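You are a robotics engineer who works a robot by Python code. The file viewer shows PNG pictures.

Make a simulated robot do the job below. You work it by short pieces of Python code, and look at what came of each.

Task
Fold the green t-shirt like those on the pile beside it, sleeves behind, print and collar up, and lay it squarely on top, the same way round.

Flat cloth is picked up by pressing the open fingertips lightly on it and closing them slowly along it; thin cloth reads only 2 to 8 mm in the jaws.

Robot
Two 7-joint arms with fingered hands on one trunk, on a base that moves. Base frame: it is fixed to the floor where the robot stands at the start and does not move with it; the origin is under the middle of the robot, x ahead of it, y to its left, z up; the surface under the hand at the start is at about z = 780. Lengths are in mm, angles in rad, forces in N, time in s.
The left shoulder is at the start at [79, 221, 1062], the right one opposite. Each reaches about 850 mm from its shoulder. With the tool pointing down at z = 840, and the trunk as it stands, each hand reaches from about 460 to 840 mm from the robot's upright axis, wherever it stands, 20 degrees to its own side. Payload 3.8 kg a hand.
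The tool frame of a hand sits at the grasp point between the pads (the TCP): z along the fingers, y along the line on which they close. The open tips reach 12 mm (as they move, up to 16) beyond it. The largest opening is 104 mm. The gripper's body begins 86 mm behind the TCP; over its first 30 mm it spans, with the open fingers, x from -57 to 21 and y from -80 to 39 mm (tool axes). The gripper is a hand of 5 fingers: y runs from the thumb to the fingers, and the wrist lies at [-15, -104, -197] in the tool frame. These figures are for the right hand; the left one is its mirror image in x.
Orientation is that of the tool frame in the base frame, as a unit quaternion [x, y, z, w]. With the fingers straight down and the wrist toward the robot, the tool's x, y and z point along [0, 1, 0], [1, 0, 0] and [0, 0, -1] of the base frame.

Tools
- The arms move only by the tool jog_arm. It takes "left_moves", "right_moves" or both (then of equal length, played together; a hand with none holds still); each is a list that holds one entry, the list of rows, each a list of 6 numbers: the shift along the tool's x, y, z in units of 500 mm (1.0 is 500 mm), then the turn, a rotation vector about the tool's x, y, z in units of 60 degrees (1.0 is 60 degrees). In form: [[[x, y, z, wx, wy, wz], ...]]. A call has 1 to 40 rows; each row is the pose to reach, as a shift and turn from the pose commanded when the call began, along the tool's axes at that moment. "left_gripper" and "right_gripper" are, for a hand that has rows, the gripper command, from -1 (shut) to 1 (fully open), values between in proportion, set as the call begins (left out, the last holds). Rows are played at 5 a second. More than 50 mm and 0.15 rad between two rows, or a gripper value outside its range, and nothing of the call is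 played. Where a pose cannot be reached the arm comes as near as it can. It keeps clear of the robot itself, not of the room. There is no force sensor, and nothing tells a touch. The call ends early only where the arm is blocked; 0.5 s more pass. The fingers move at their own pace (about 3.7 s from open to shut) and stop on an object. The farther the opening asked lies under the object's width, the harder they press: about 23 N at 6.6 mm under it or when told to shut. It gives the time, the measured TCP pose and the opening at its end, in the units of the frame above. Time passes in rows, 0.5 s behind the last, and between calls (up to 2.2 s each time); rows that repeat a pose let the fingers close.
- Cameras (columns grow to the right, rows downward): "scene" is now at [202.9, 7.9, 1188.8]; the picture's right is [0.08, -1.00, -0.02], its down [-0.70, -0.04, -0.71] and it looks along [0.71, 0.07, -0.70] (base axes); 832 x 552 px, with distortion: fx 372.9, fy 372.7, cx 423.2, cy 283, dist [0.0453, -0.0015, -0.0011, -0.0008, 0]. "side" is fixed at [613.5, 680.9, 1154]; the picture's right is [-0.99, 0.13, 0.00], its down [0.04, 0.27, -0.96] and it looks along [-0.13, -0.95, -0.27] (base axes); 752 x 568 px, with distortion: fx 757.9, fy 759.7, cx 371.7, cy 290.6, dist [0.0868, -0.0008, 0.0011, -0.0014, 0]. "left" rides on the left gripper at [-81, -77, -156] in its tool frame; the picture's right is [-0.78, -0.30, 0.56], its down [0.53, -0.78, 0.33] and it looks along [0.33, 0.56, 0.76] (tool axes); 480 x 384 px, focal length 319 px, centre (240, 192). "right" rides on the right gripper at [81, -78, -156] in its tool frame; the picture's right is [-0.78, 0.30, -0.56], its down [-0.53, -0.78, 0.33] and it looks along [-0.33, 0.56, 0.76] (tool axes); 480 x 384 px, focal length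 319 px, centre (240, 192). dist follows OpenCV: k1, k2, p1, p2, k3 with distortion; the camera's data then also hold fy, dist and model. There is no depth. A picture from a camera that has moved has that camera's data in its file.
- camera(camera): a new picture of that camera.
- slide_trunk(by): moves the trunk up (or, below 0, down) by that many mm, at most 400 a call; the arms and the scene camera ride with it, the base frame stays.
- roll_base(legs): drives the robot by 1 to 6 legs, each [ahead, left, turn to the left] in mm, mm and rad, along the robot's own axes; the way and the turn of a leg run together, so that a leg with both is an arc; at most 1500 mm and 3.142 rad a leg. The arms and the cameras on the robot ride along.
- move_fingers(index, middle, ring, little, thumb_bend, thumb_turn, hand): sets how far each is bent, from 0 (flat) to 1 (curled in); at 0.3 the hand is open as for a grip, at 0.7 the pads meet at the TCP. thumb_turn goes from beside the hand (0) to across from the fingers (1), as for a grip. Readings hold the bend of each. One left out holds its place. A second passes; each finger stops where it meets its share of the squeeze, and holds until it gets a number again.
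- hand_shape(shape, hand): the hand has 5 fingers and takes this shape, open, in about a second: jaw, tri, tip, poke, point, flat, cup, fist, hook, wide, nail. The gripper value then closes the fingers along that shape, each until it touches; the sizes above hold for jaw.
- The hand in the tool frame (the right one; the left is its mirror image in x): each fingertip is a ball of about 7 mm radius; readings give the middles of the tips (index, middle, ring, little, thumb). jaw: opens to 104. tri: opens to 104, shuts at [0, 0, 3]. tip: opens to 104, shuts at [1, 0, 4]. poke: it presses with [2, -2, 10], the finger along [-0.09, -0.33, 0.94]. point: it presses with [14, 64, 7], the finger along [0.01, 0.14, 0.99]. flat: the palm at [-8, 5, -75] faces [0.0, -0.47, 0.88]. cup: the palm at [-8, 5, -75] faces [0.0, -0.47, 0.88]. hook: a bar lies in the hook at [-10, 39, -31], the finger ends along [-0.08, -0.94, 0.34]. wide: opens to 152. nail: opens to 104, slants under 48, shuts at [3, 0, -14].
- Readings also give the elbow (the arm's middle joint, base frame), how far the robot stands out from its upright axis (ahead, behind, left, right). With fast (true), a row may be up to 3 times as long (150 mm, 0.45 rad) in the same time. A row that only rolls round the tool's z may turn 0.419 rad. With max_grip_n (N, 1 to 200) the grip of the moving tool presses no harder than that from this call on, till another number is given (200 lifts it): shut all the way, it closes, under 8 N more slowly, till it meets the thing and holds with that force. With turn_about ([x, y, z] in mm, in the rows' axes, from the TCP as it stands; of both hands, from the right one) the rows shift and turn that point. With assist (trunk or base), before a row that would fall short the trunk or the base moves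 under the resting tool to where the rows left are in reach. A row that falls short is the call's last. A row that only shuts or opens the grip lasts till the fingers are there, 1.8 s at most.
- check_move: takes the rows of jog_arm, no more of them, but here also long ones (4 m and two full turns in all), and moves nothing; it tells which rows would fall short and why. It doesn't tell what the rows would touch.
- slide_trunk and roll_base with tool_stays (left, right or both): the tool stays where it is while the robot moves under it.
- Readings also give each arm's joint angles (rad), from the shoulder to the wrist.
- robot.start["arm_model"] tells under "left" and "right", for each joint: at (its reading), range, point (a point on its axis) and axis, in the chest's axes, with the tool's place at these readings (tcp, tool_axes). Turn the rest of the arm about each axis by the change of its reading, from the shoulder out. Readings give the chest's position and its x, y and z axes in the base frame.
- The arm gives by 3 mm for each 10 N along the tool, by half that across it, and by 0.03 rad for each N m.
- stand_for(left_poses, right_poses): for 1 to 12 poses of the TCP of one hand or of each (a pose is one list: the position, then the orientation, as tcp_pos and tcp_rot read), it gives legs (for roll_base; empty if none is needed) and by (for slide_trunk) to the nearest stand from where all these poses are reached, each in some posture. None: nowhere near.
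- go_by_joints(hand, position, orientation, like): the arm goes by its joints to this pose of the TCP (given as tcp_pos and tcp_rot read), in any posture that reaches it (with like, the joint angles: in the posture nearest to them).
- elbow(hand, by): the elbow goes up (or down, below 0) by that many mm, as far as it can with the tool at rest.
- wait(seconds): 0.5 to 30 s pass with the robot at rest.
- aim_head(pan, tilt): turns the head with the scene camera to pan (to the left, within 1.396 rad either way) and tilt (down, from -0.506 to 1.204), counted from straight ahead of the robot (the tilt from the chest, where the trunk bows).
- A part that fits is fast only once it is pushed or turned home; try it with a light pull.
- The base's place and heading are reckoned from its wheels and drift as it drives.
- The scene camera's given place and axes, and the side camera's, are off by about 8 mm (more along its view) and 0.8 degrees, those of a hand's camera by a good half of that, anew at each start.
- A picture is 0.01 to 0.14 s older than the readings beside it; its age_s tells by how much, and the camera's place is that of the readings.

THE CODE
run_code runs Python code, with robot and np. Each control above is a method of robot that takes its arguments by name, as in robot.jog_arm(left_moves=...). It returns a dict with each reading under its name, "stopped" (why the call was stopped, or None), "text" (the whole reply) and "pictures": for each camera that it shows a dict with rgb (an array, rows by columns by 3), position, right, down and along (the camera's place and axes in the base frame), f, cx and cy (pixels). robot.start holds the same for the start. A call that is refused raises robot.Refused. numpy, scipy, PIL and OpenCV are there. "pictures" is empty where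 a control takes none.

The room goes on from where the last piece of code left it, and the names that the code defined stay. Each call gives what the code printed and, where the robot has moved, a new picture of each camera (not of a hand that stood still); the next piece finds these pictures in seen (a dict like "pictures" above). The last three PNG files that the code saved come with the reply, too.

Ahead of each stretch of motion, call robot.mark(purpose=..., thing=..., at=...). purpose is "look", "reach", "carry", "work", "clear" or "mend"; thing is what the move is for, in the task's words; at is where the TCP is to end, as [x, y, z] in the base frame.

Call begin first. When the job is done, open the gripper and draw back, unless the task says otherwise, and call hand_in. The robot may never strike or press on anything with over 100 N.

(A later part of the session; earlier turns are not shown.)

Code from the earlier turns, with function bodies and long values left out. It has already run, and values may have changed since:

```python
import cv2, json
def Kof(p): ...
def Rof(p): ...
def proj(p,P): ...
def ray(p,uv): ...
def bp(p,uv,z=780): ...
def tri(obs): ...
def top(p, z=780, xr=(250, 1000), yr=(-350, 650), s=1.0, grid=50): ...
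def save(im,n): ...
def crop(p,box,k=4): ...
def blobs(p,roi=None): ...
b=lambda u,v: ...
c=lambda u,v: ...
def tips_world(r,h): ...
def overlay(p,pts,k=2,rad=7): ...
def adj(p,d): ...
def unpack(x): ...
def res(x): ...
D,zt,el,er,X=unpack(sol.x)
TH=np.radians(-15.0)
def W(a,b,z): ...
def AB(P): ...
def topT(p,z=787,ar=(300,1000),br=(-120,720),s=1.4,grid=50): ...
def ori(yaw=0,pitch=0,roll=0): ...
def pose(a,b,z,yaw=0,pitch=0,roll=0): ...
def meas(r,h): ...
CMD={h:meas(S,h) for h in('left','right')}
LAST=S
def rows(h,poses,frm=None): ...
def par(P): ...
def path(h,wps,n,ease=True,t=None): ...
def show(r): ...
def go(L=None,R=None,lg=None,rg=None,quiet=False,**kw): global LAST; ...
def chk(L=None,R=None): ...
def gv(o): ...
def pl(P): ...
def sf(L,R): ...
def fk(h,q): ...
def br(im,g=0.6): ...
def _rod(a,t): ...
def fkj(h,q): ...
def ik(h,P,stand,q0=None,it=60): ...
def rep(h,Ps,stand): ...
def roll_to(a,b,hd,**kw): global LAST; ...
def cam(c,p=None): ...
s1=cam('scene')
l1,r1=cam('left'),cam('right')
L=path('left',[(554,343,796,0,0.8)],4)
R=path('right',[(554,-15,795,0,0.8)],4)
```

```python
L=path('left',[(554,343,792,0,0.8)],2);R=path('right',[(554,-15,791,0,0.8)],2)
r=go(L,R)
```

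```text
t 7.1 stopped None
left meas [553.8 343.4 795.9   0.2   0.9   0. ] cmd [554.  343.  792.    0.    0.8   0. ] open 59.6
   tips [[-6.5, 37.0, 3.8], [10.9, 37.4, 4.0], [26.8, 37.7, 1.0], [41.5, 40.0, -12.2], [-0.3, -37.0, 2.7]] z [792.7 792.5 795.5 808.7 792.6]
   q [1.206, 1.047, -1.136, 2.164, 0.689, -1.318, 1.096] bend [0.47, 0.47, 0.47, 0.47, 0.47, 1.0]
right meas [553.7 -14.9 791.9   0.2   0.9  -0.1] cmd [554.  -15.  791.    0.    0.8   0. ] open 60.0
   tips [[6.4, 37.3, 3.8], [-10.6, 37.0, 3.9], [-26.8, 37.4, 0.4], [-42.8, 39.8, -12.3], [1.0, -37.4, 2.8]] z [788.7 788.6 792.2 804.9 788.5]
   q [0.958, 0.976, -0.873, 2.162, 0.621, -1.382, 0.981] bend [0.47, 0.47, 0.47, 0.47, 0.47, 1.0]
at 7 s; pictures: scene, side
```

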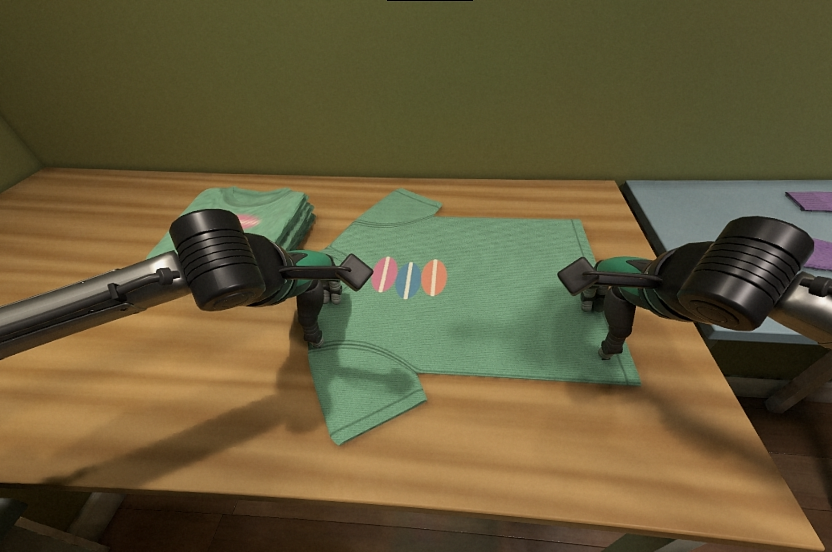

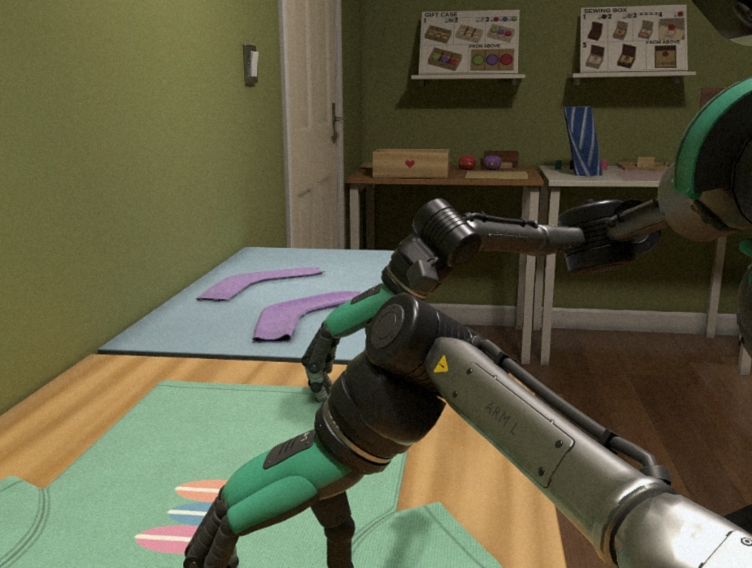

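```python
ZL,ZR=796,792
robot.mark(purpose='work',thing='green t-shirt, pinch the near fold line',at=list(map(float,W(554,343,793))))
L=[pose(554,343,793,0,0.8)]*11;R=[pose(554,-15,789,0,0.8)]*11
r=go(L,R,lg=-1,rg=-1)
def hands(n='a.png',k=2):
    save(np.hstack([cv2.resize(br(cam(c)['rgb'],.8),None,fx=k,fy=k,interpolation=cv2.INTER_CUBIC) for c in('left','right')]),n)
hands()
```

```text
t 9.8 stopped None
left meas [553.5 342.9 797.2   0.    0.9   0. ] cmd [554.  343.  793.    0.    0.8   0. ] open 0.0
   tips [[-5.7, 4.7, 4.5], [10.3, 5.1, 5.2], [27.2, 1.8, 0.5], [42.7, 4.3, -12.2], [0.0, -14.6, 3.6]] z [792.8 792.1 796.7 809.5 793.4]
   q [1.208, 1.047, -1.134, 2.164, 0.693, -1.319, 1.094] bend [0.68, 0.7, 0.71, 0.71, 0.7, 1.0]
right meas [553.9 -14.4 792.2   0.2   1.   -0. ] cmd [554.  -15.  789.    0.    0.8   0. ] open 0.0
   tips [[7.1, 2.8, 4.1], [-11.5, 2.7, 4.1], [-27.1, 0.2, 1.0], [-42.8, 2.2, -12.0], [0.1, -15.6, 4.1]] z [788.1 788.2 791.2 804.3 787.8]
   q [0.958, 0.974, -0.871, 2.161, 0.621, -1.382, 0.981] bend [0.7, 0.71, 0.71, 0.72, 0.68, 1.0]
at 10 s; pictures: scene, right, left, side, a.png
```

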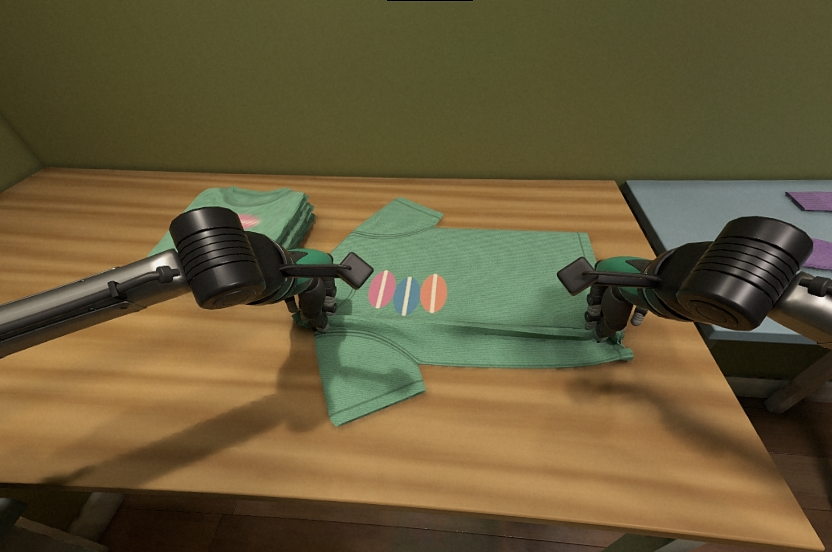

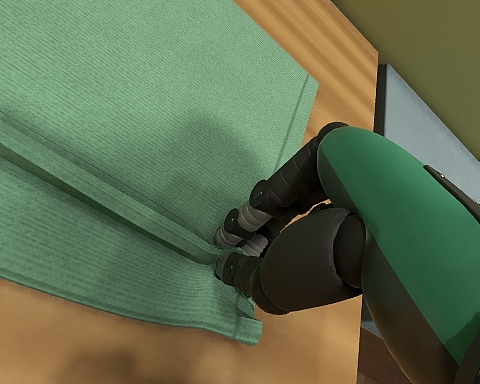

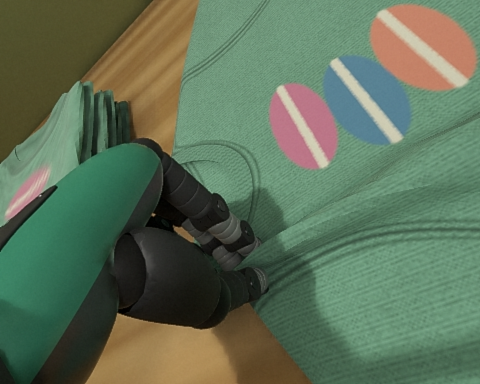

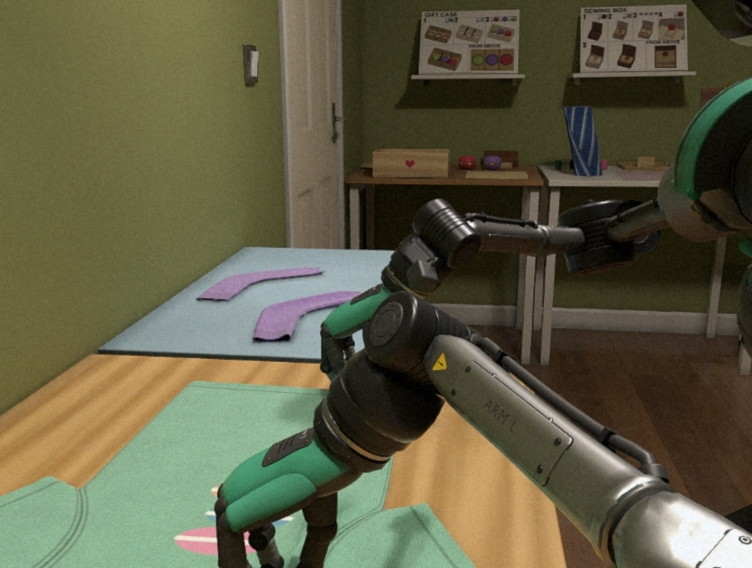

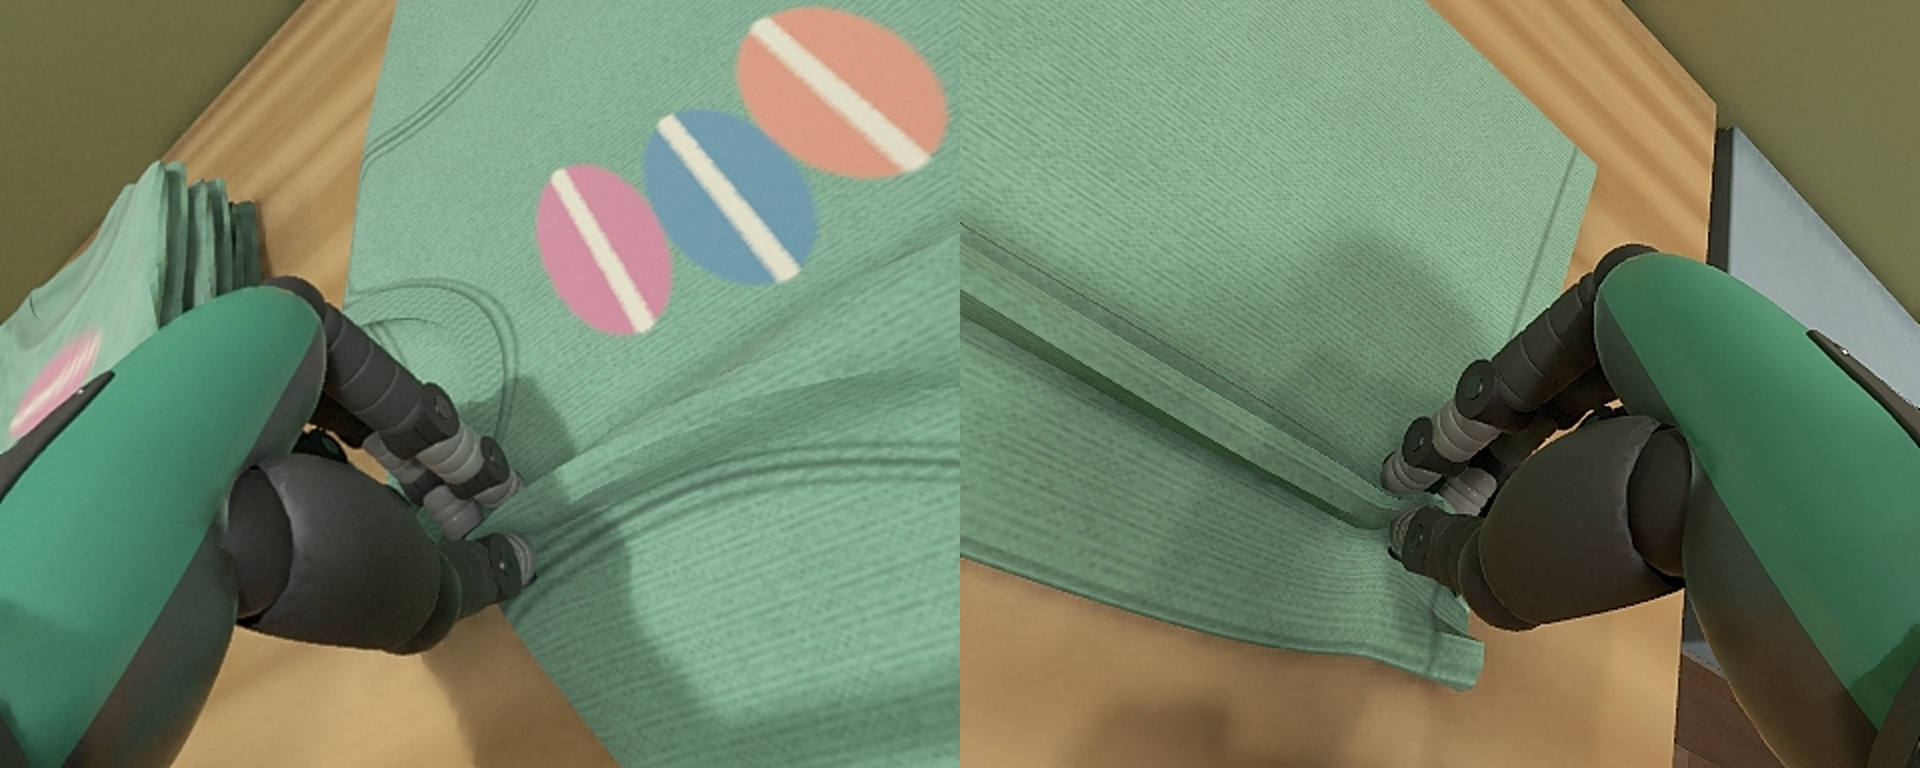

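```python
robot.mark(purpose='work',thing='green t-shirt, fold the near side behind',at=list(map(float,W(680,345,955))))
L=path('left',[(562,344,818,0,1),(620,345,895,0,5),(680,345,955,0,10)],12);R=path('right',[(562,-16,814,0,1),(620,-17,891,0,5),(680,-17,951,0,10)],12)
r=go(L,R);hands()
```

```text
t 13.1 stopped None
left meas [679.6 345.5 955.3  -0.1   9.6   0.1] cmd [680. 345. 955.   0.  10.   0.] open 0.0
   tips [[-5.0, 3.4, 4.1], [10.4, 3.6, 4.1], [27.3, -0.2, 1.2], [42.8, 2.2, -11.6], [-0.8, -11.3, 4.5]] z [951.8 951.9 954.1 967.2 949. ]
   q [1.55, 0.81, -1.035, 1.772, 0.838, -1.389, 0.826] bend [0.68, 0.71, 0.71, 0.71, 0.7, 1.0]
right meas [679.9 -15.6 951.8   0.1   9.8   0.1] cmd [680. -17. 951.   0.  10.   0.] open 0.0
   tips [[5.9, 3.0, 4.0], [-11.4, 3.7, 4.7], [-27.1, 0.2, 1.0], [-42.8, 2.2, -12.0], [-2.3, -11.3, 2.9]] z [948.4 947.8 950.8 963.9 947. ]
   q [1.351, 0.71, -0.778, 1.777, 0.705, -1.484, 0.716] bend [0.7, 0.7, 0.72, 0.72, 0.68, 1.0]
at 13 s; pictures: scene, right, left, side, a.png
```

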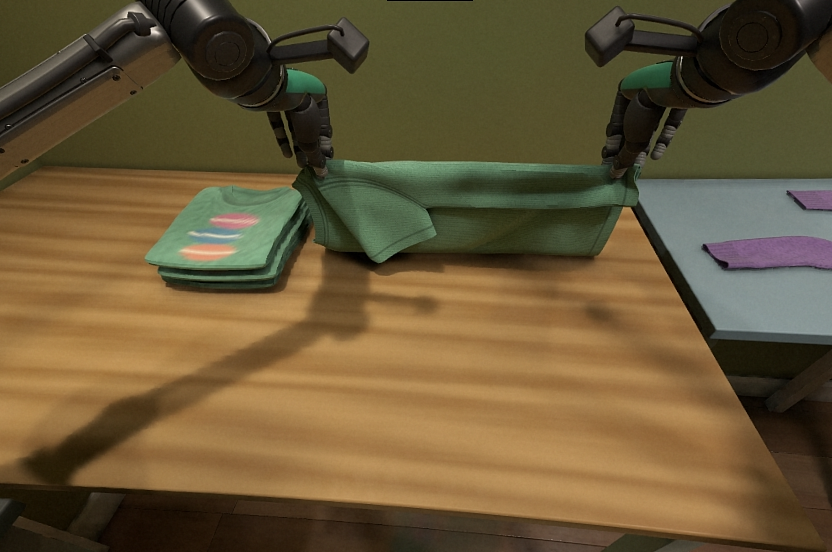

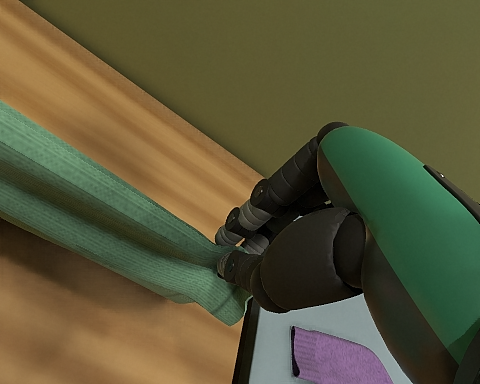

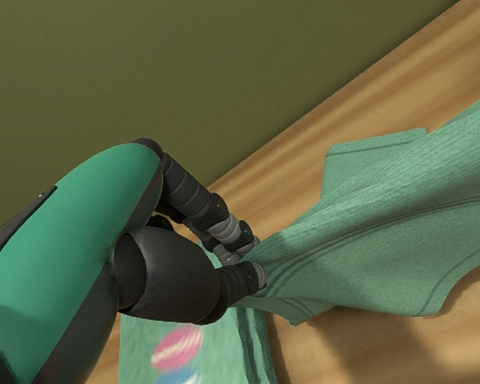

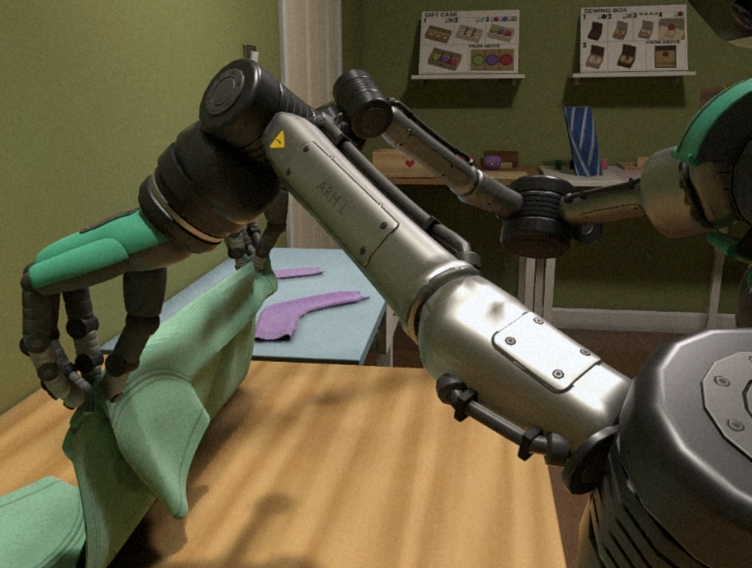

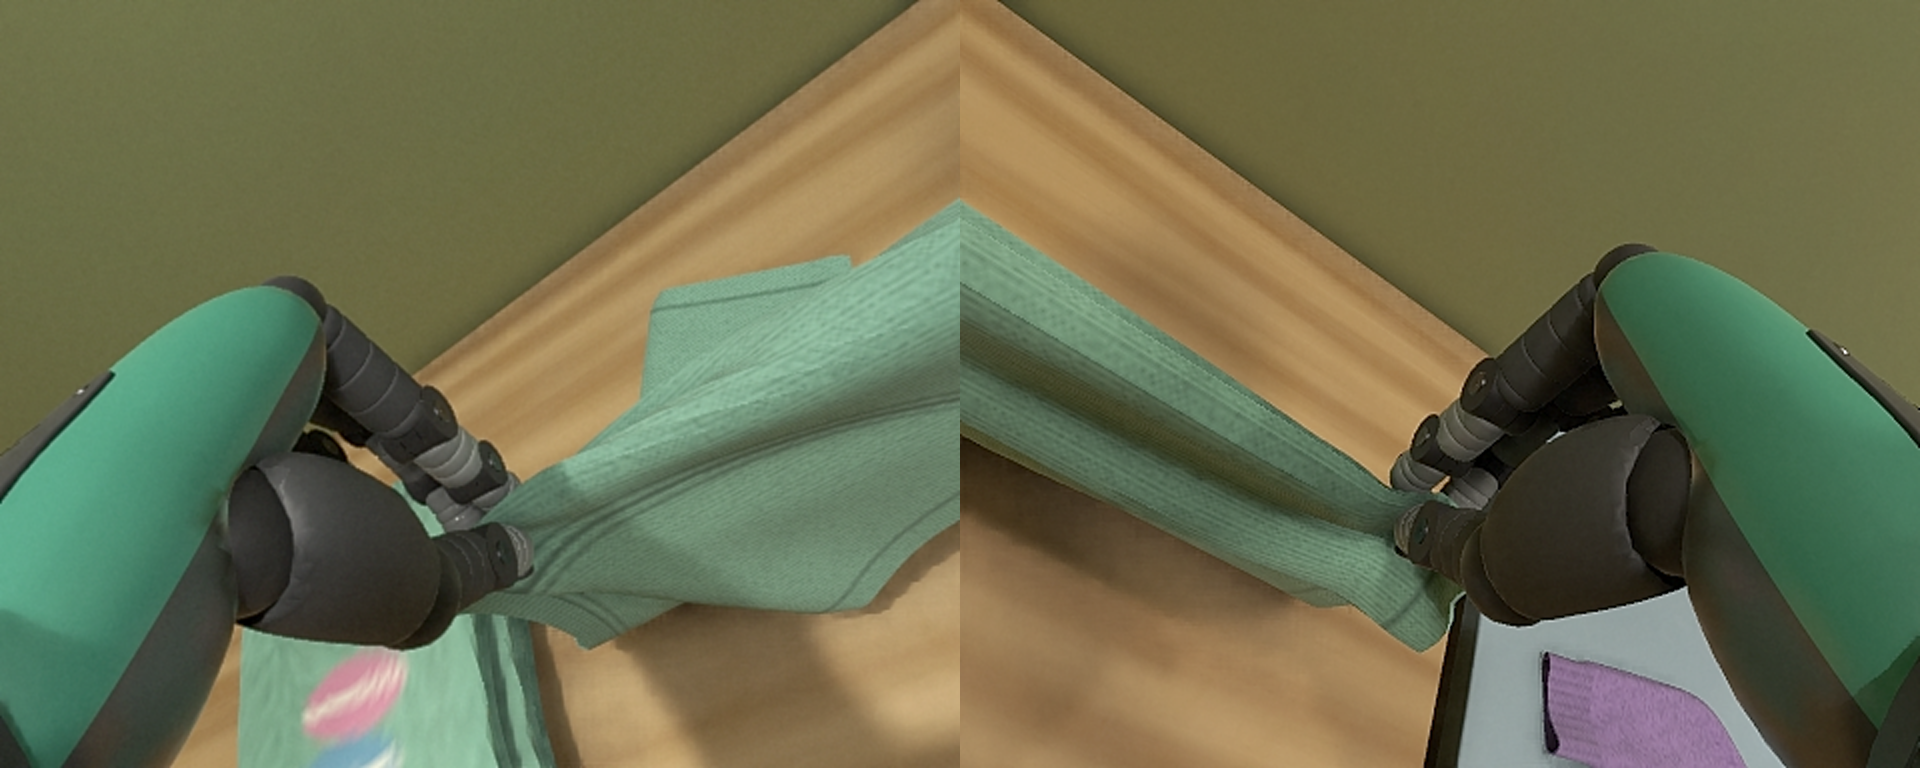

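```python
s1,d1,l1,r1=cam('scene'),cam('side'),cam('left'),cam('right')
save(br(crop(s1,(280,140,660,290),4),.8),'a.png');save(br(crop(d1,(0,220,320,568),3),.8),'b.png')
for n,o in dict(tip=[(s1,(379,262)),(d1,(181,518)),(l1,(425,316))],low=[(s1,(437,236)),(d1,(210,418))],hem=[(s1,(636,205)),(d1,(277,288)),(r1,(232,325))],collar=[(s1,(315,241)),(l1,(293,324))]).items():
    X,e=tri(o);print(n,AB(X),e)
print(AB(bp(l1,[(328,148),(425,128)],787)),AB(bp(s1,[(600,256),(450,254),(330,253)],785)))
```

```text
tip [646.742 287.092 811.016] [2.3, 0.2, 2.2]
low [652.167 197.887 858.083] [1.3, 1.3]
hem [652.597 -48.773 914.023] [0.8, 1.6, 1.1]
collar [677.879 389.27  822.927] [0.1, 0.1]
[[867.911 286.722 787.   ]
 [813.854 193.223 787.   ]] [[707.277 -57.694 785.   ]
 [701.625 179.156 785.   ]
 [694.352 377.725 785.   ]]
at 14 s; pictures: a.png, b.png
```

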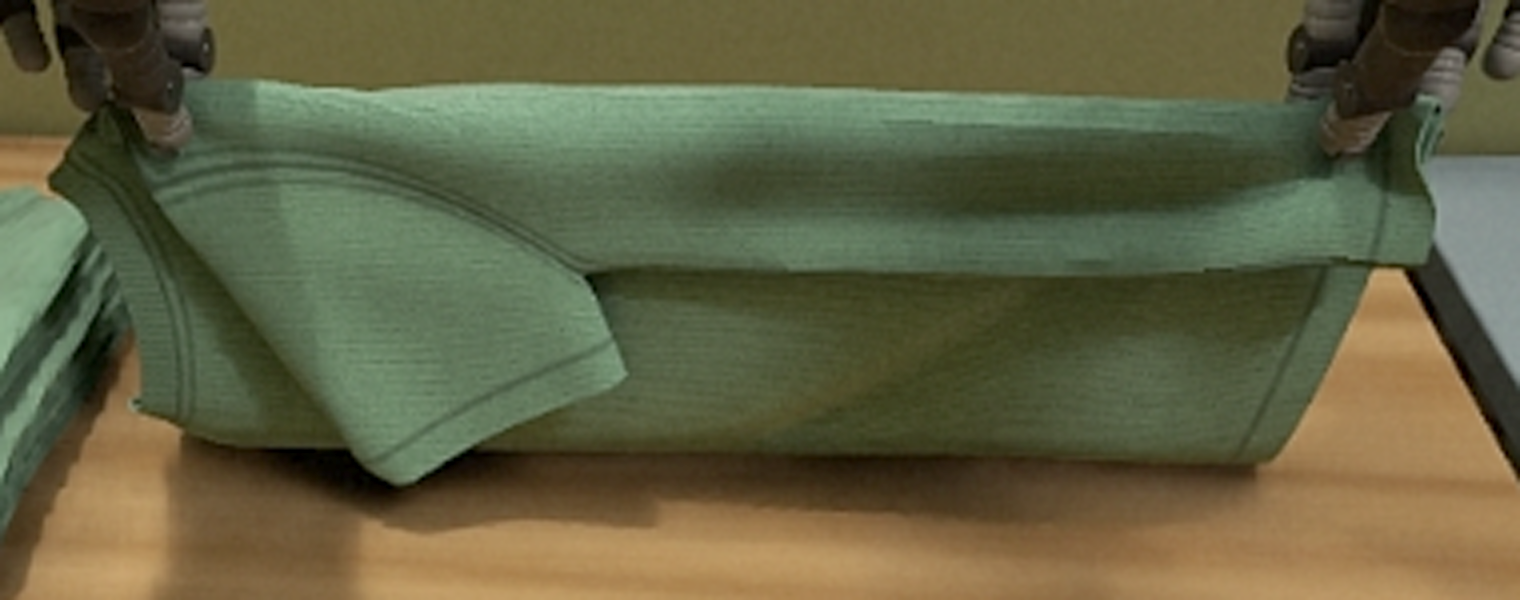

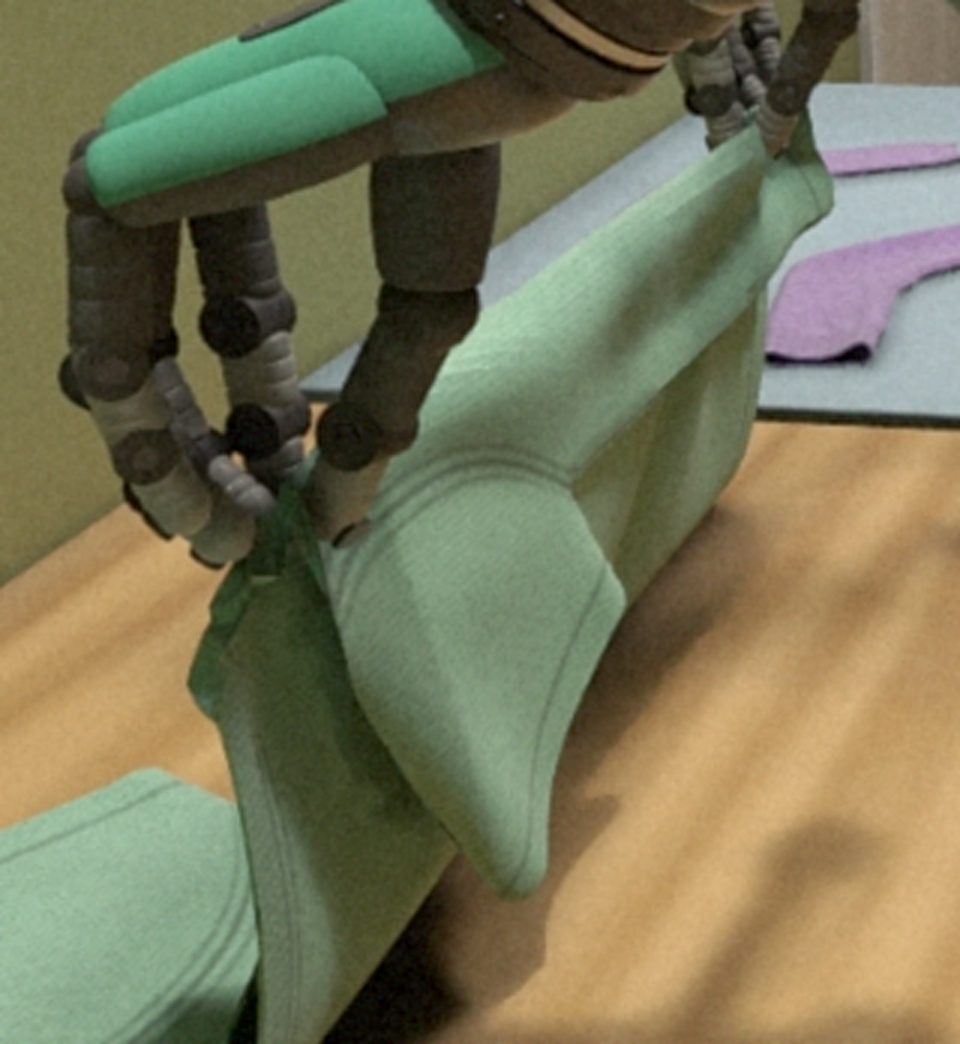

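```python
robot.mark(purpose='work',thing='green t-shirt, fold the near side behind',at=list(map(float,W(535,345,804))))
wp=[(686,935,28),(650,914,38),(610,868,44),(578,826,45)]
L=path('left',[(a,345,z,0,p) for a,z,p in wp],17);R=path('right',[(a,-17,z-4,0,p) for a,z,p in wp],17)
c_=chk(L+[pose(535,345,804,0,32),pose(518,345,835,0,15)],R+[pose(535,-17,800,0,32),pose(518,-17,831,0,15)])
```

```text
every row is in reach
left fingertips at the last pose, as now bent (base frame): [[593.0, 194.0, 831.0], [597.0, 208.0, 832.0], [597.0, 226.0, 834.0], [599.0, 242.0, 847.0], [580.0, 202.0, 829.0]]
right fingertips at the last pose, as now bent (base frame): [[501.0, -145.0, 828.0], [498.0, -163.0, 828.0], [489.0, -176.0, 831.0], [484.0, -191.0, 844.0], [486.0, -149.0, 826.0]]
at 14 s; pictures: scene, side
```

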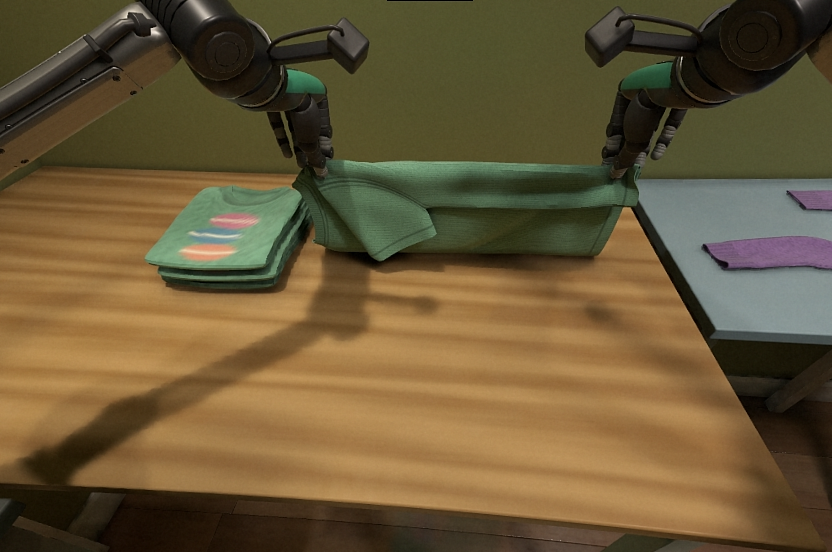

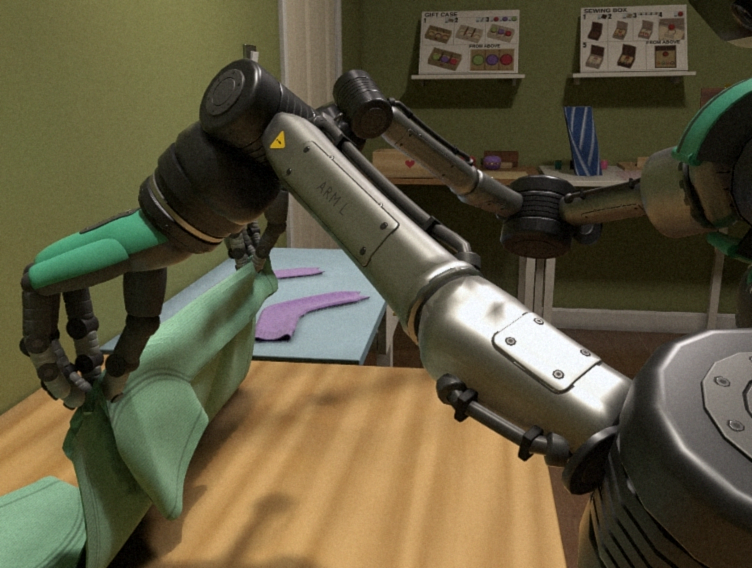

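```python
r=go(L[:11],R[:11]);print(AB(r['left_elbow']),AB(r['right_elbow']));hands()
```

```text
t 17.0 stopped None
left meas [619.3 345.4 880.2  -0.1  43.2  -0.2] cmd [619.6 345.  880.2  -0.   43.2   0. ] open 0.0
   tips [[-5.6, 5.7, 4.9], [9.3, 5.1, 5.8], [27.3, -0.2, 1.2], [42.8, 2.2, -11.6], [-0.8, -11.3, 4.5]] z [880.5 879.4 879.1 890.1 869.2]
   q [1.063, 1.121, -1.145, 2.267, -0.215, -1.082, 1.489] bend [0.67, 0.7, 0.71, 0.71, 0.7, 1.0]
right meas [619.2 -16.  876.5   0.2  42.9   0.1] cmd [619.6 -17.  876.2  -0.   43.2   0. ] open 0.0
   tips [[5.5, 3.7, 4.4], [-11.6, 5.5, 4.7], [-27.1, 0.2, 1.0], [-42.8, 2.2, -12.0], [-2.2, -10.0, 2.4]] z [875.8 876.8 875.9 886.7 867.9]
   q [0.747, 1.026, -0.812, 2.264, -0.227, -1.038, 1.314] bend [0.69, 0.7, 0.72, 0.72, 0.69, 1.0]
[230.006 637.244 967.2  ] [ 210.316 -294.605  923.2  ]
at 17 s; pictures: scene, right, left, side, a.png
```

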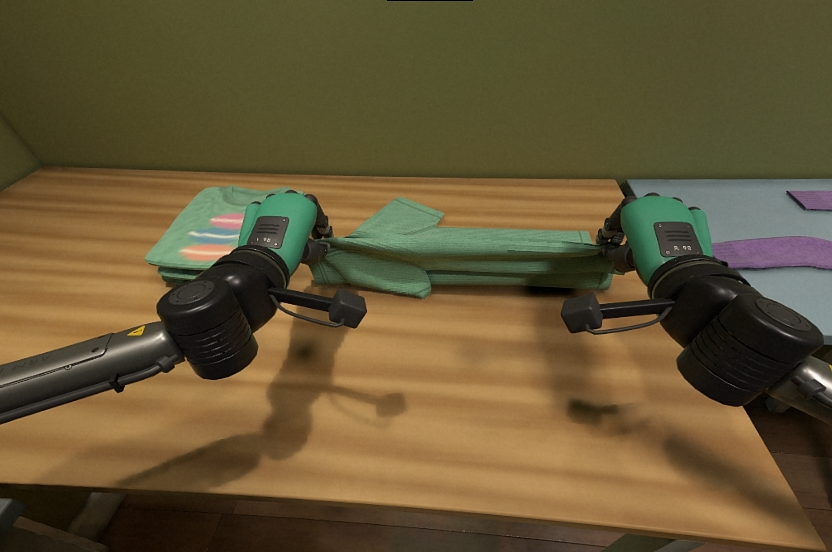

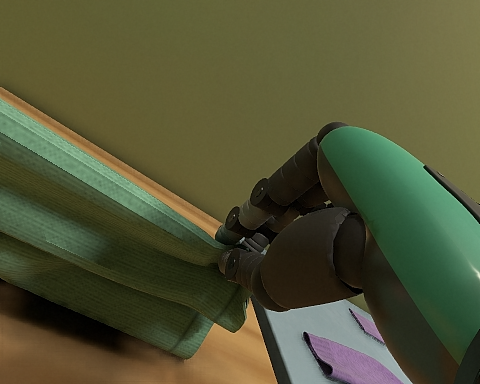

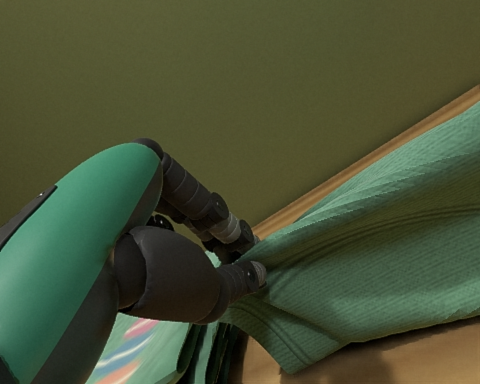

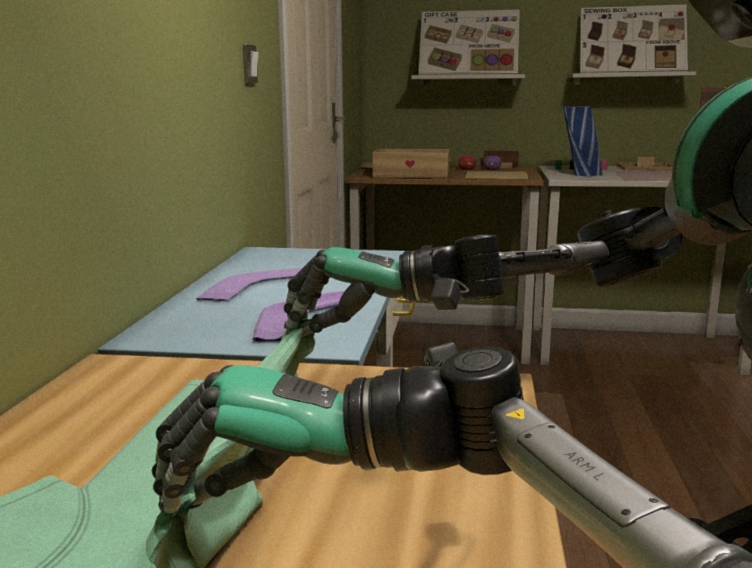

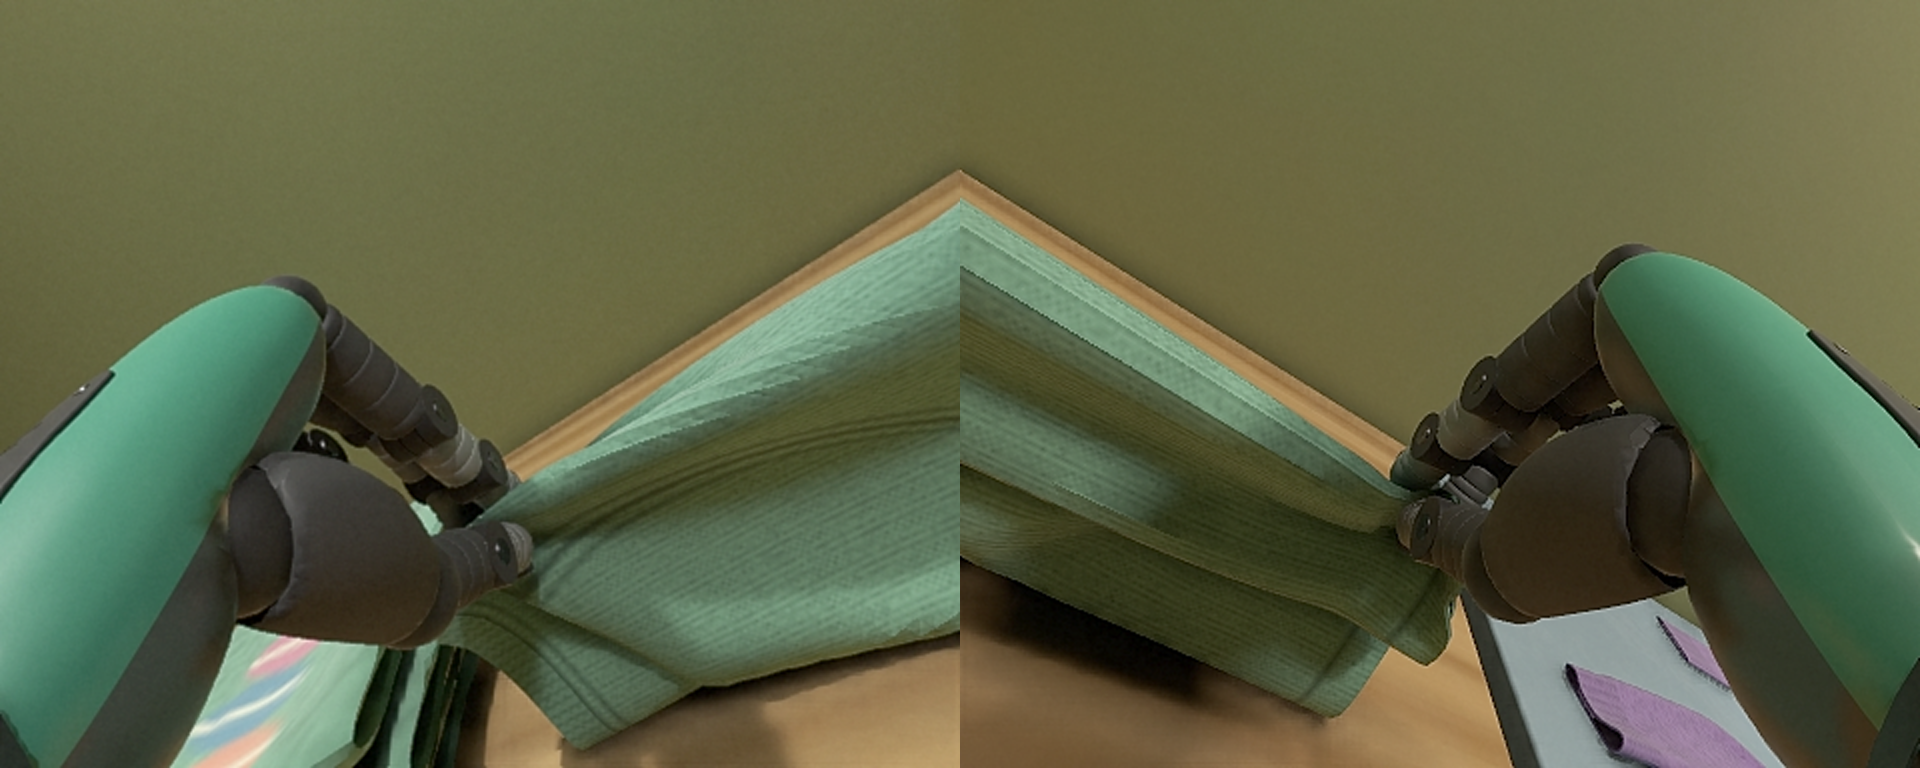

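```python
wp=[(598,845,45),(574,822,45),(550,810,40),(532,805,33)]
L=path('left',[(a,345,z,0,p) for a,z,p in wp],13);R=path('right',[(a,-17,z-4,0,p) for a,z,p in wp],13)
r=go(L,R);print(AB(r['left_elbow']),AB(r['right_elbow']));hands()
s1=cam('scene');save(topT(s1,790),'b.png')
```

```text
t 20.8 stopped None
left meas [531.8 345.4 805.    0.1  33.   -0.3] cmd [532. 345. 805.  -0.  33.   0.] open 0.0
   tips [[-5.6, 5.7, 4.9], [9.3, 5.1, 5.8], [27.3, -0.2, 1.2], [42.8, 2.2, -11.6], [-0.8, -11.3, 4.5]] z [804.  802.9 803.8 815.7 795.1]
   q [0.878, 1.227, -1.206, 2.436, -0.262, -1.171, 1.553] bend [0.67, 0.7, 0.71, 0.71, 0.7, 1.0]
right meas [532.  -16.9 801.2  -0.   33.    0. ] cmd [532. -17. 801.  -0.  33.   0.] open 0.0
   tips [[5.5, 3.7, 4.4], [-11.6, 5.5, 4.7], [-27.1, 0.2, 1.0], [-42.8, 2.2, -12.0], [-2.2, -10.0, 2.4]] z [799.5 800.2 800.5 812.4 793.7]
   q [0.534, 1.157, -0.862, 2.431, -0.286, -1.126, 1.422] bend [0.69, 0.7, 0.72, 0.72, 0.69, 1.0]
[192.859 652.24  968.1  ] [ 169.139 -314.024  934.9  ]
at 21 s; pictures: scene, right, left, side, a.png, b.png
```

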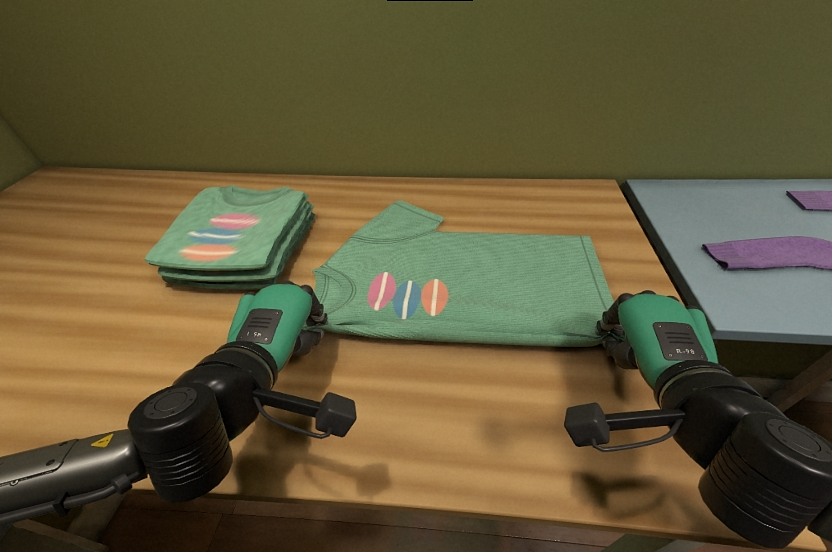

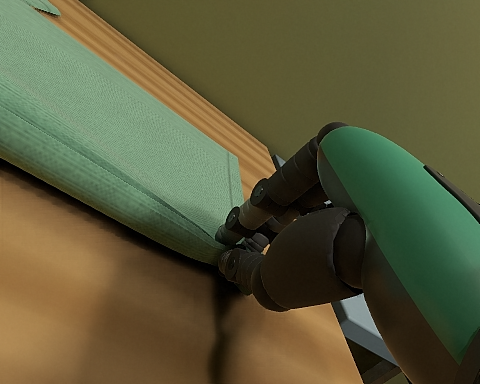

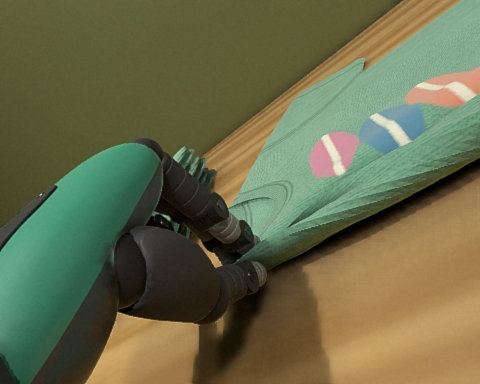

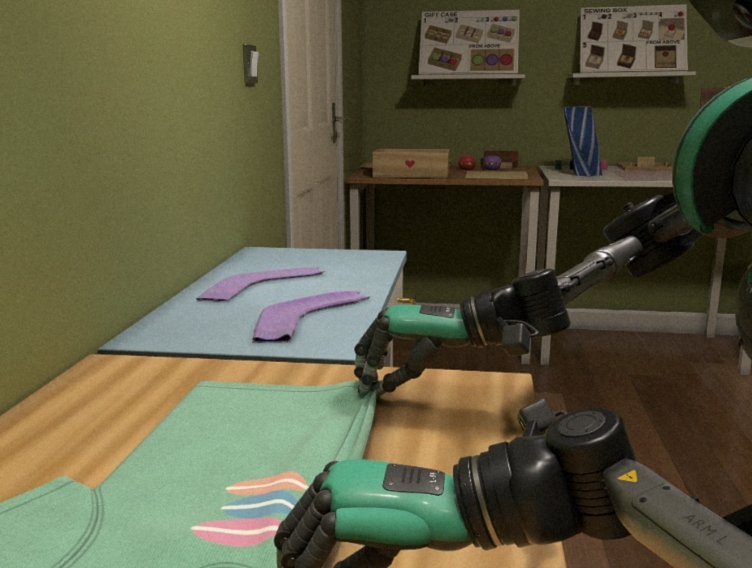

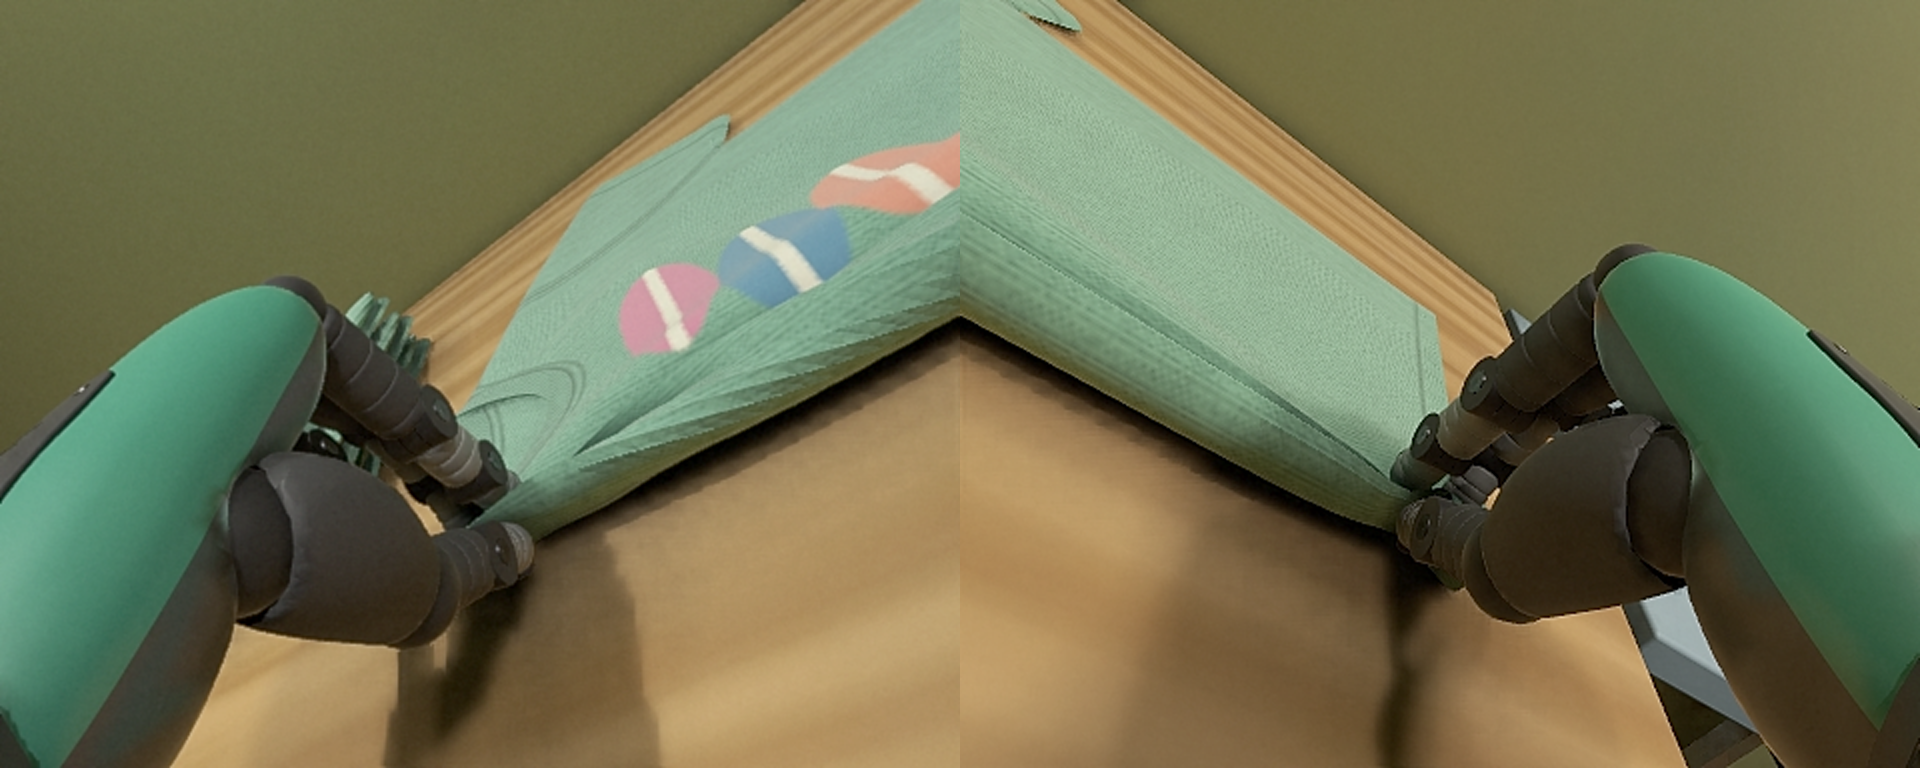

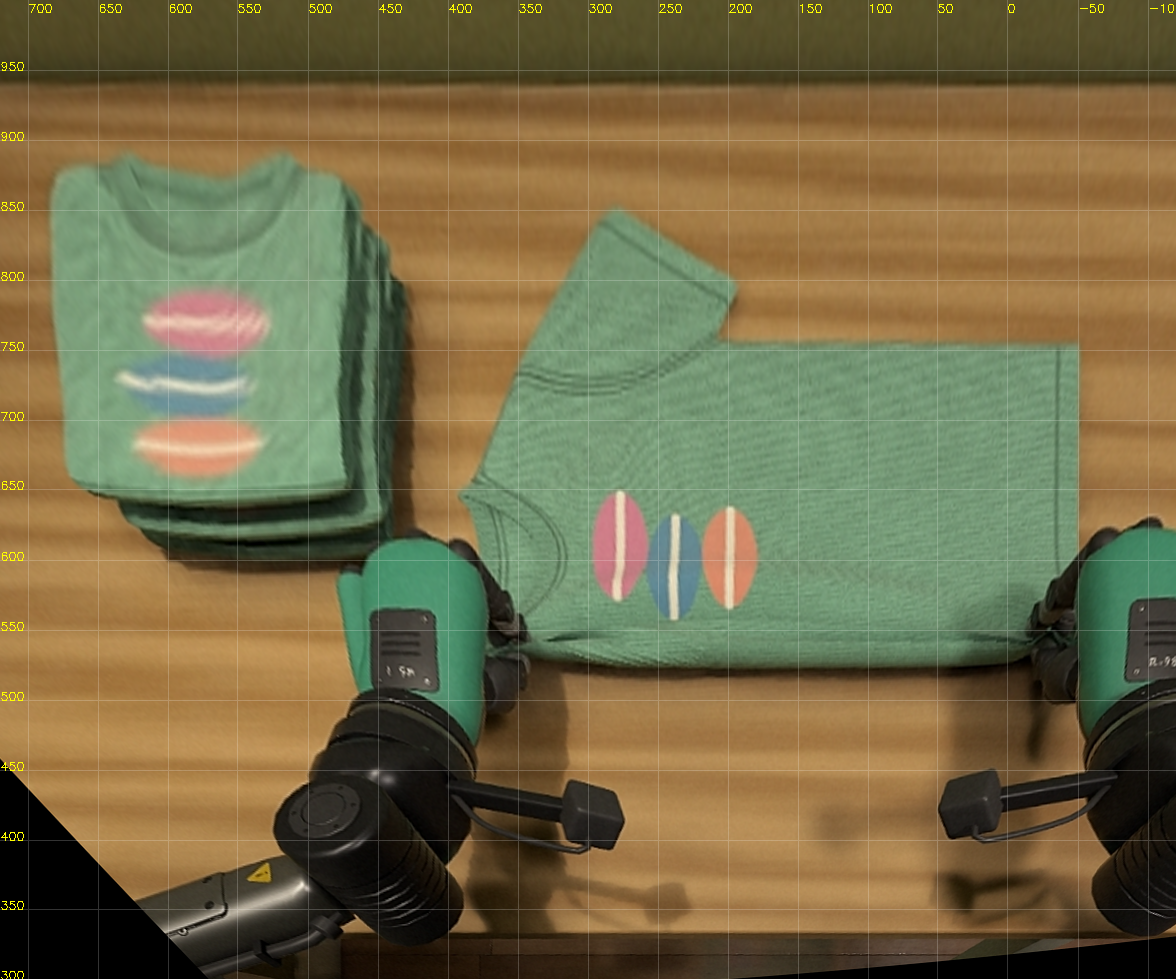

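```python
robot.mark(purpose='clear',thing='green t-shirt, near fold',at=list(map(float,W(550,345,875))))
wp=[(530,811,31),(528,822,26),(533,845,18),(552,875,10)];tt=[0,.3,.55,.8,1]
L=path('left',[(a,345,z,0,p) for a,z,p in wp],11,ease=False,t=tt);R=path('right',[(a,-17,z-4,0,p) for a,z,p in wp],11,ease=False,t=tt)
r=go(L,R,lg=gv(60),rg=gv(60));hands()
s1=cam('scene');save(topT(s1,790),'b.png')
```

```text
t 23.6 stopped None
left meas [552.2 345.5 875.1   0.1   9.9   0.2] cmd [552. 345. 875.   0.  10.   0.] open 60.0
   tips [[-6.0, 37.6, 3.4], [10.7, 36.6, 3.9], [28.7, 38.8, -0.1], [43.0, 38.2, -13.5], [-0.2, -38.0, 2.3]] z [878.2 877.6 882.  895.1 866.3]
   q [1.251, 1.11, -1.016, 2.311, 0.686, -1.389, 1.115] bend [0.47, 0.47, 0.47, 0.47, 0.47, 1.0]
right meas [552.3 -16.5 871.   -0.1   9.9  -0.1] cmd [552. -17. 871.   0.  10.   0.] open 60.8
   tips [[6.2, 36.2, 4.2], [-10.9, 36.7, 3.9], [-27.7, 37.6, 1.8], [-43.3, 40.5, -11.5], [-0.3, -38.6, 3.3]] z [873.1 873.5 875.7 889.4 861.1]
   q [0.967, 1.009, -0.724, 2.313, 0.604, -1.466, 0.991] bend [0.47, 0.47, 0.47, 0.47, 0.46, 0.99]
at 24 s; pictures: scene, right, left, side, a.png, b.png
```

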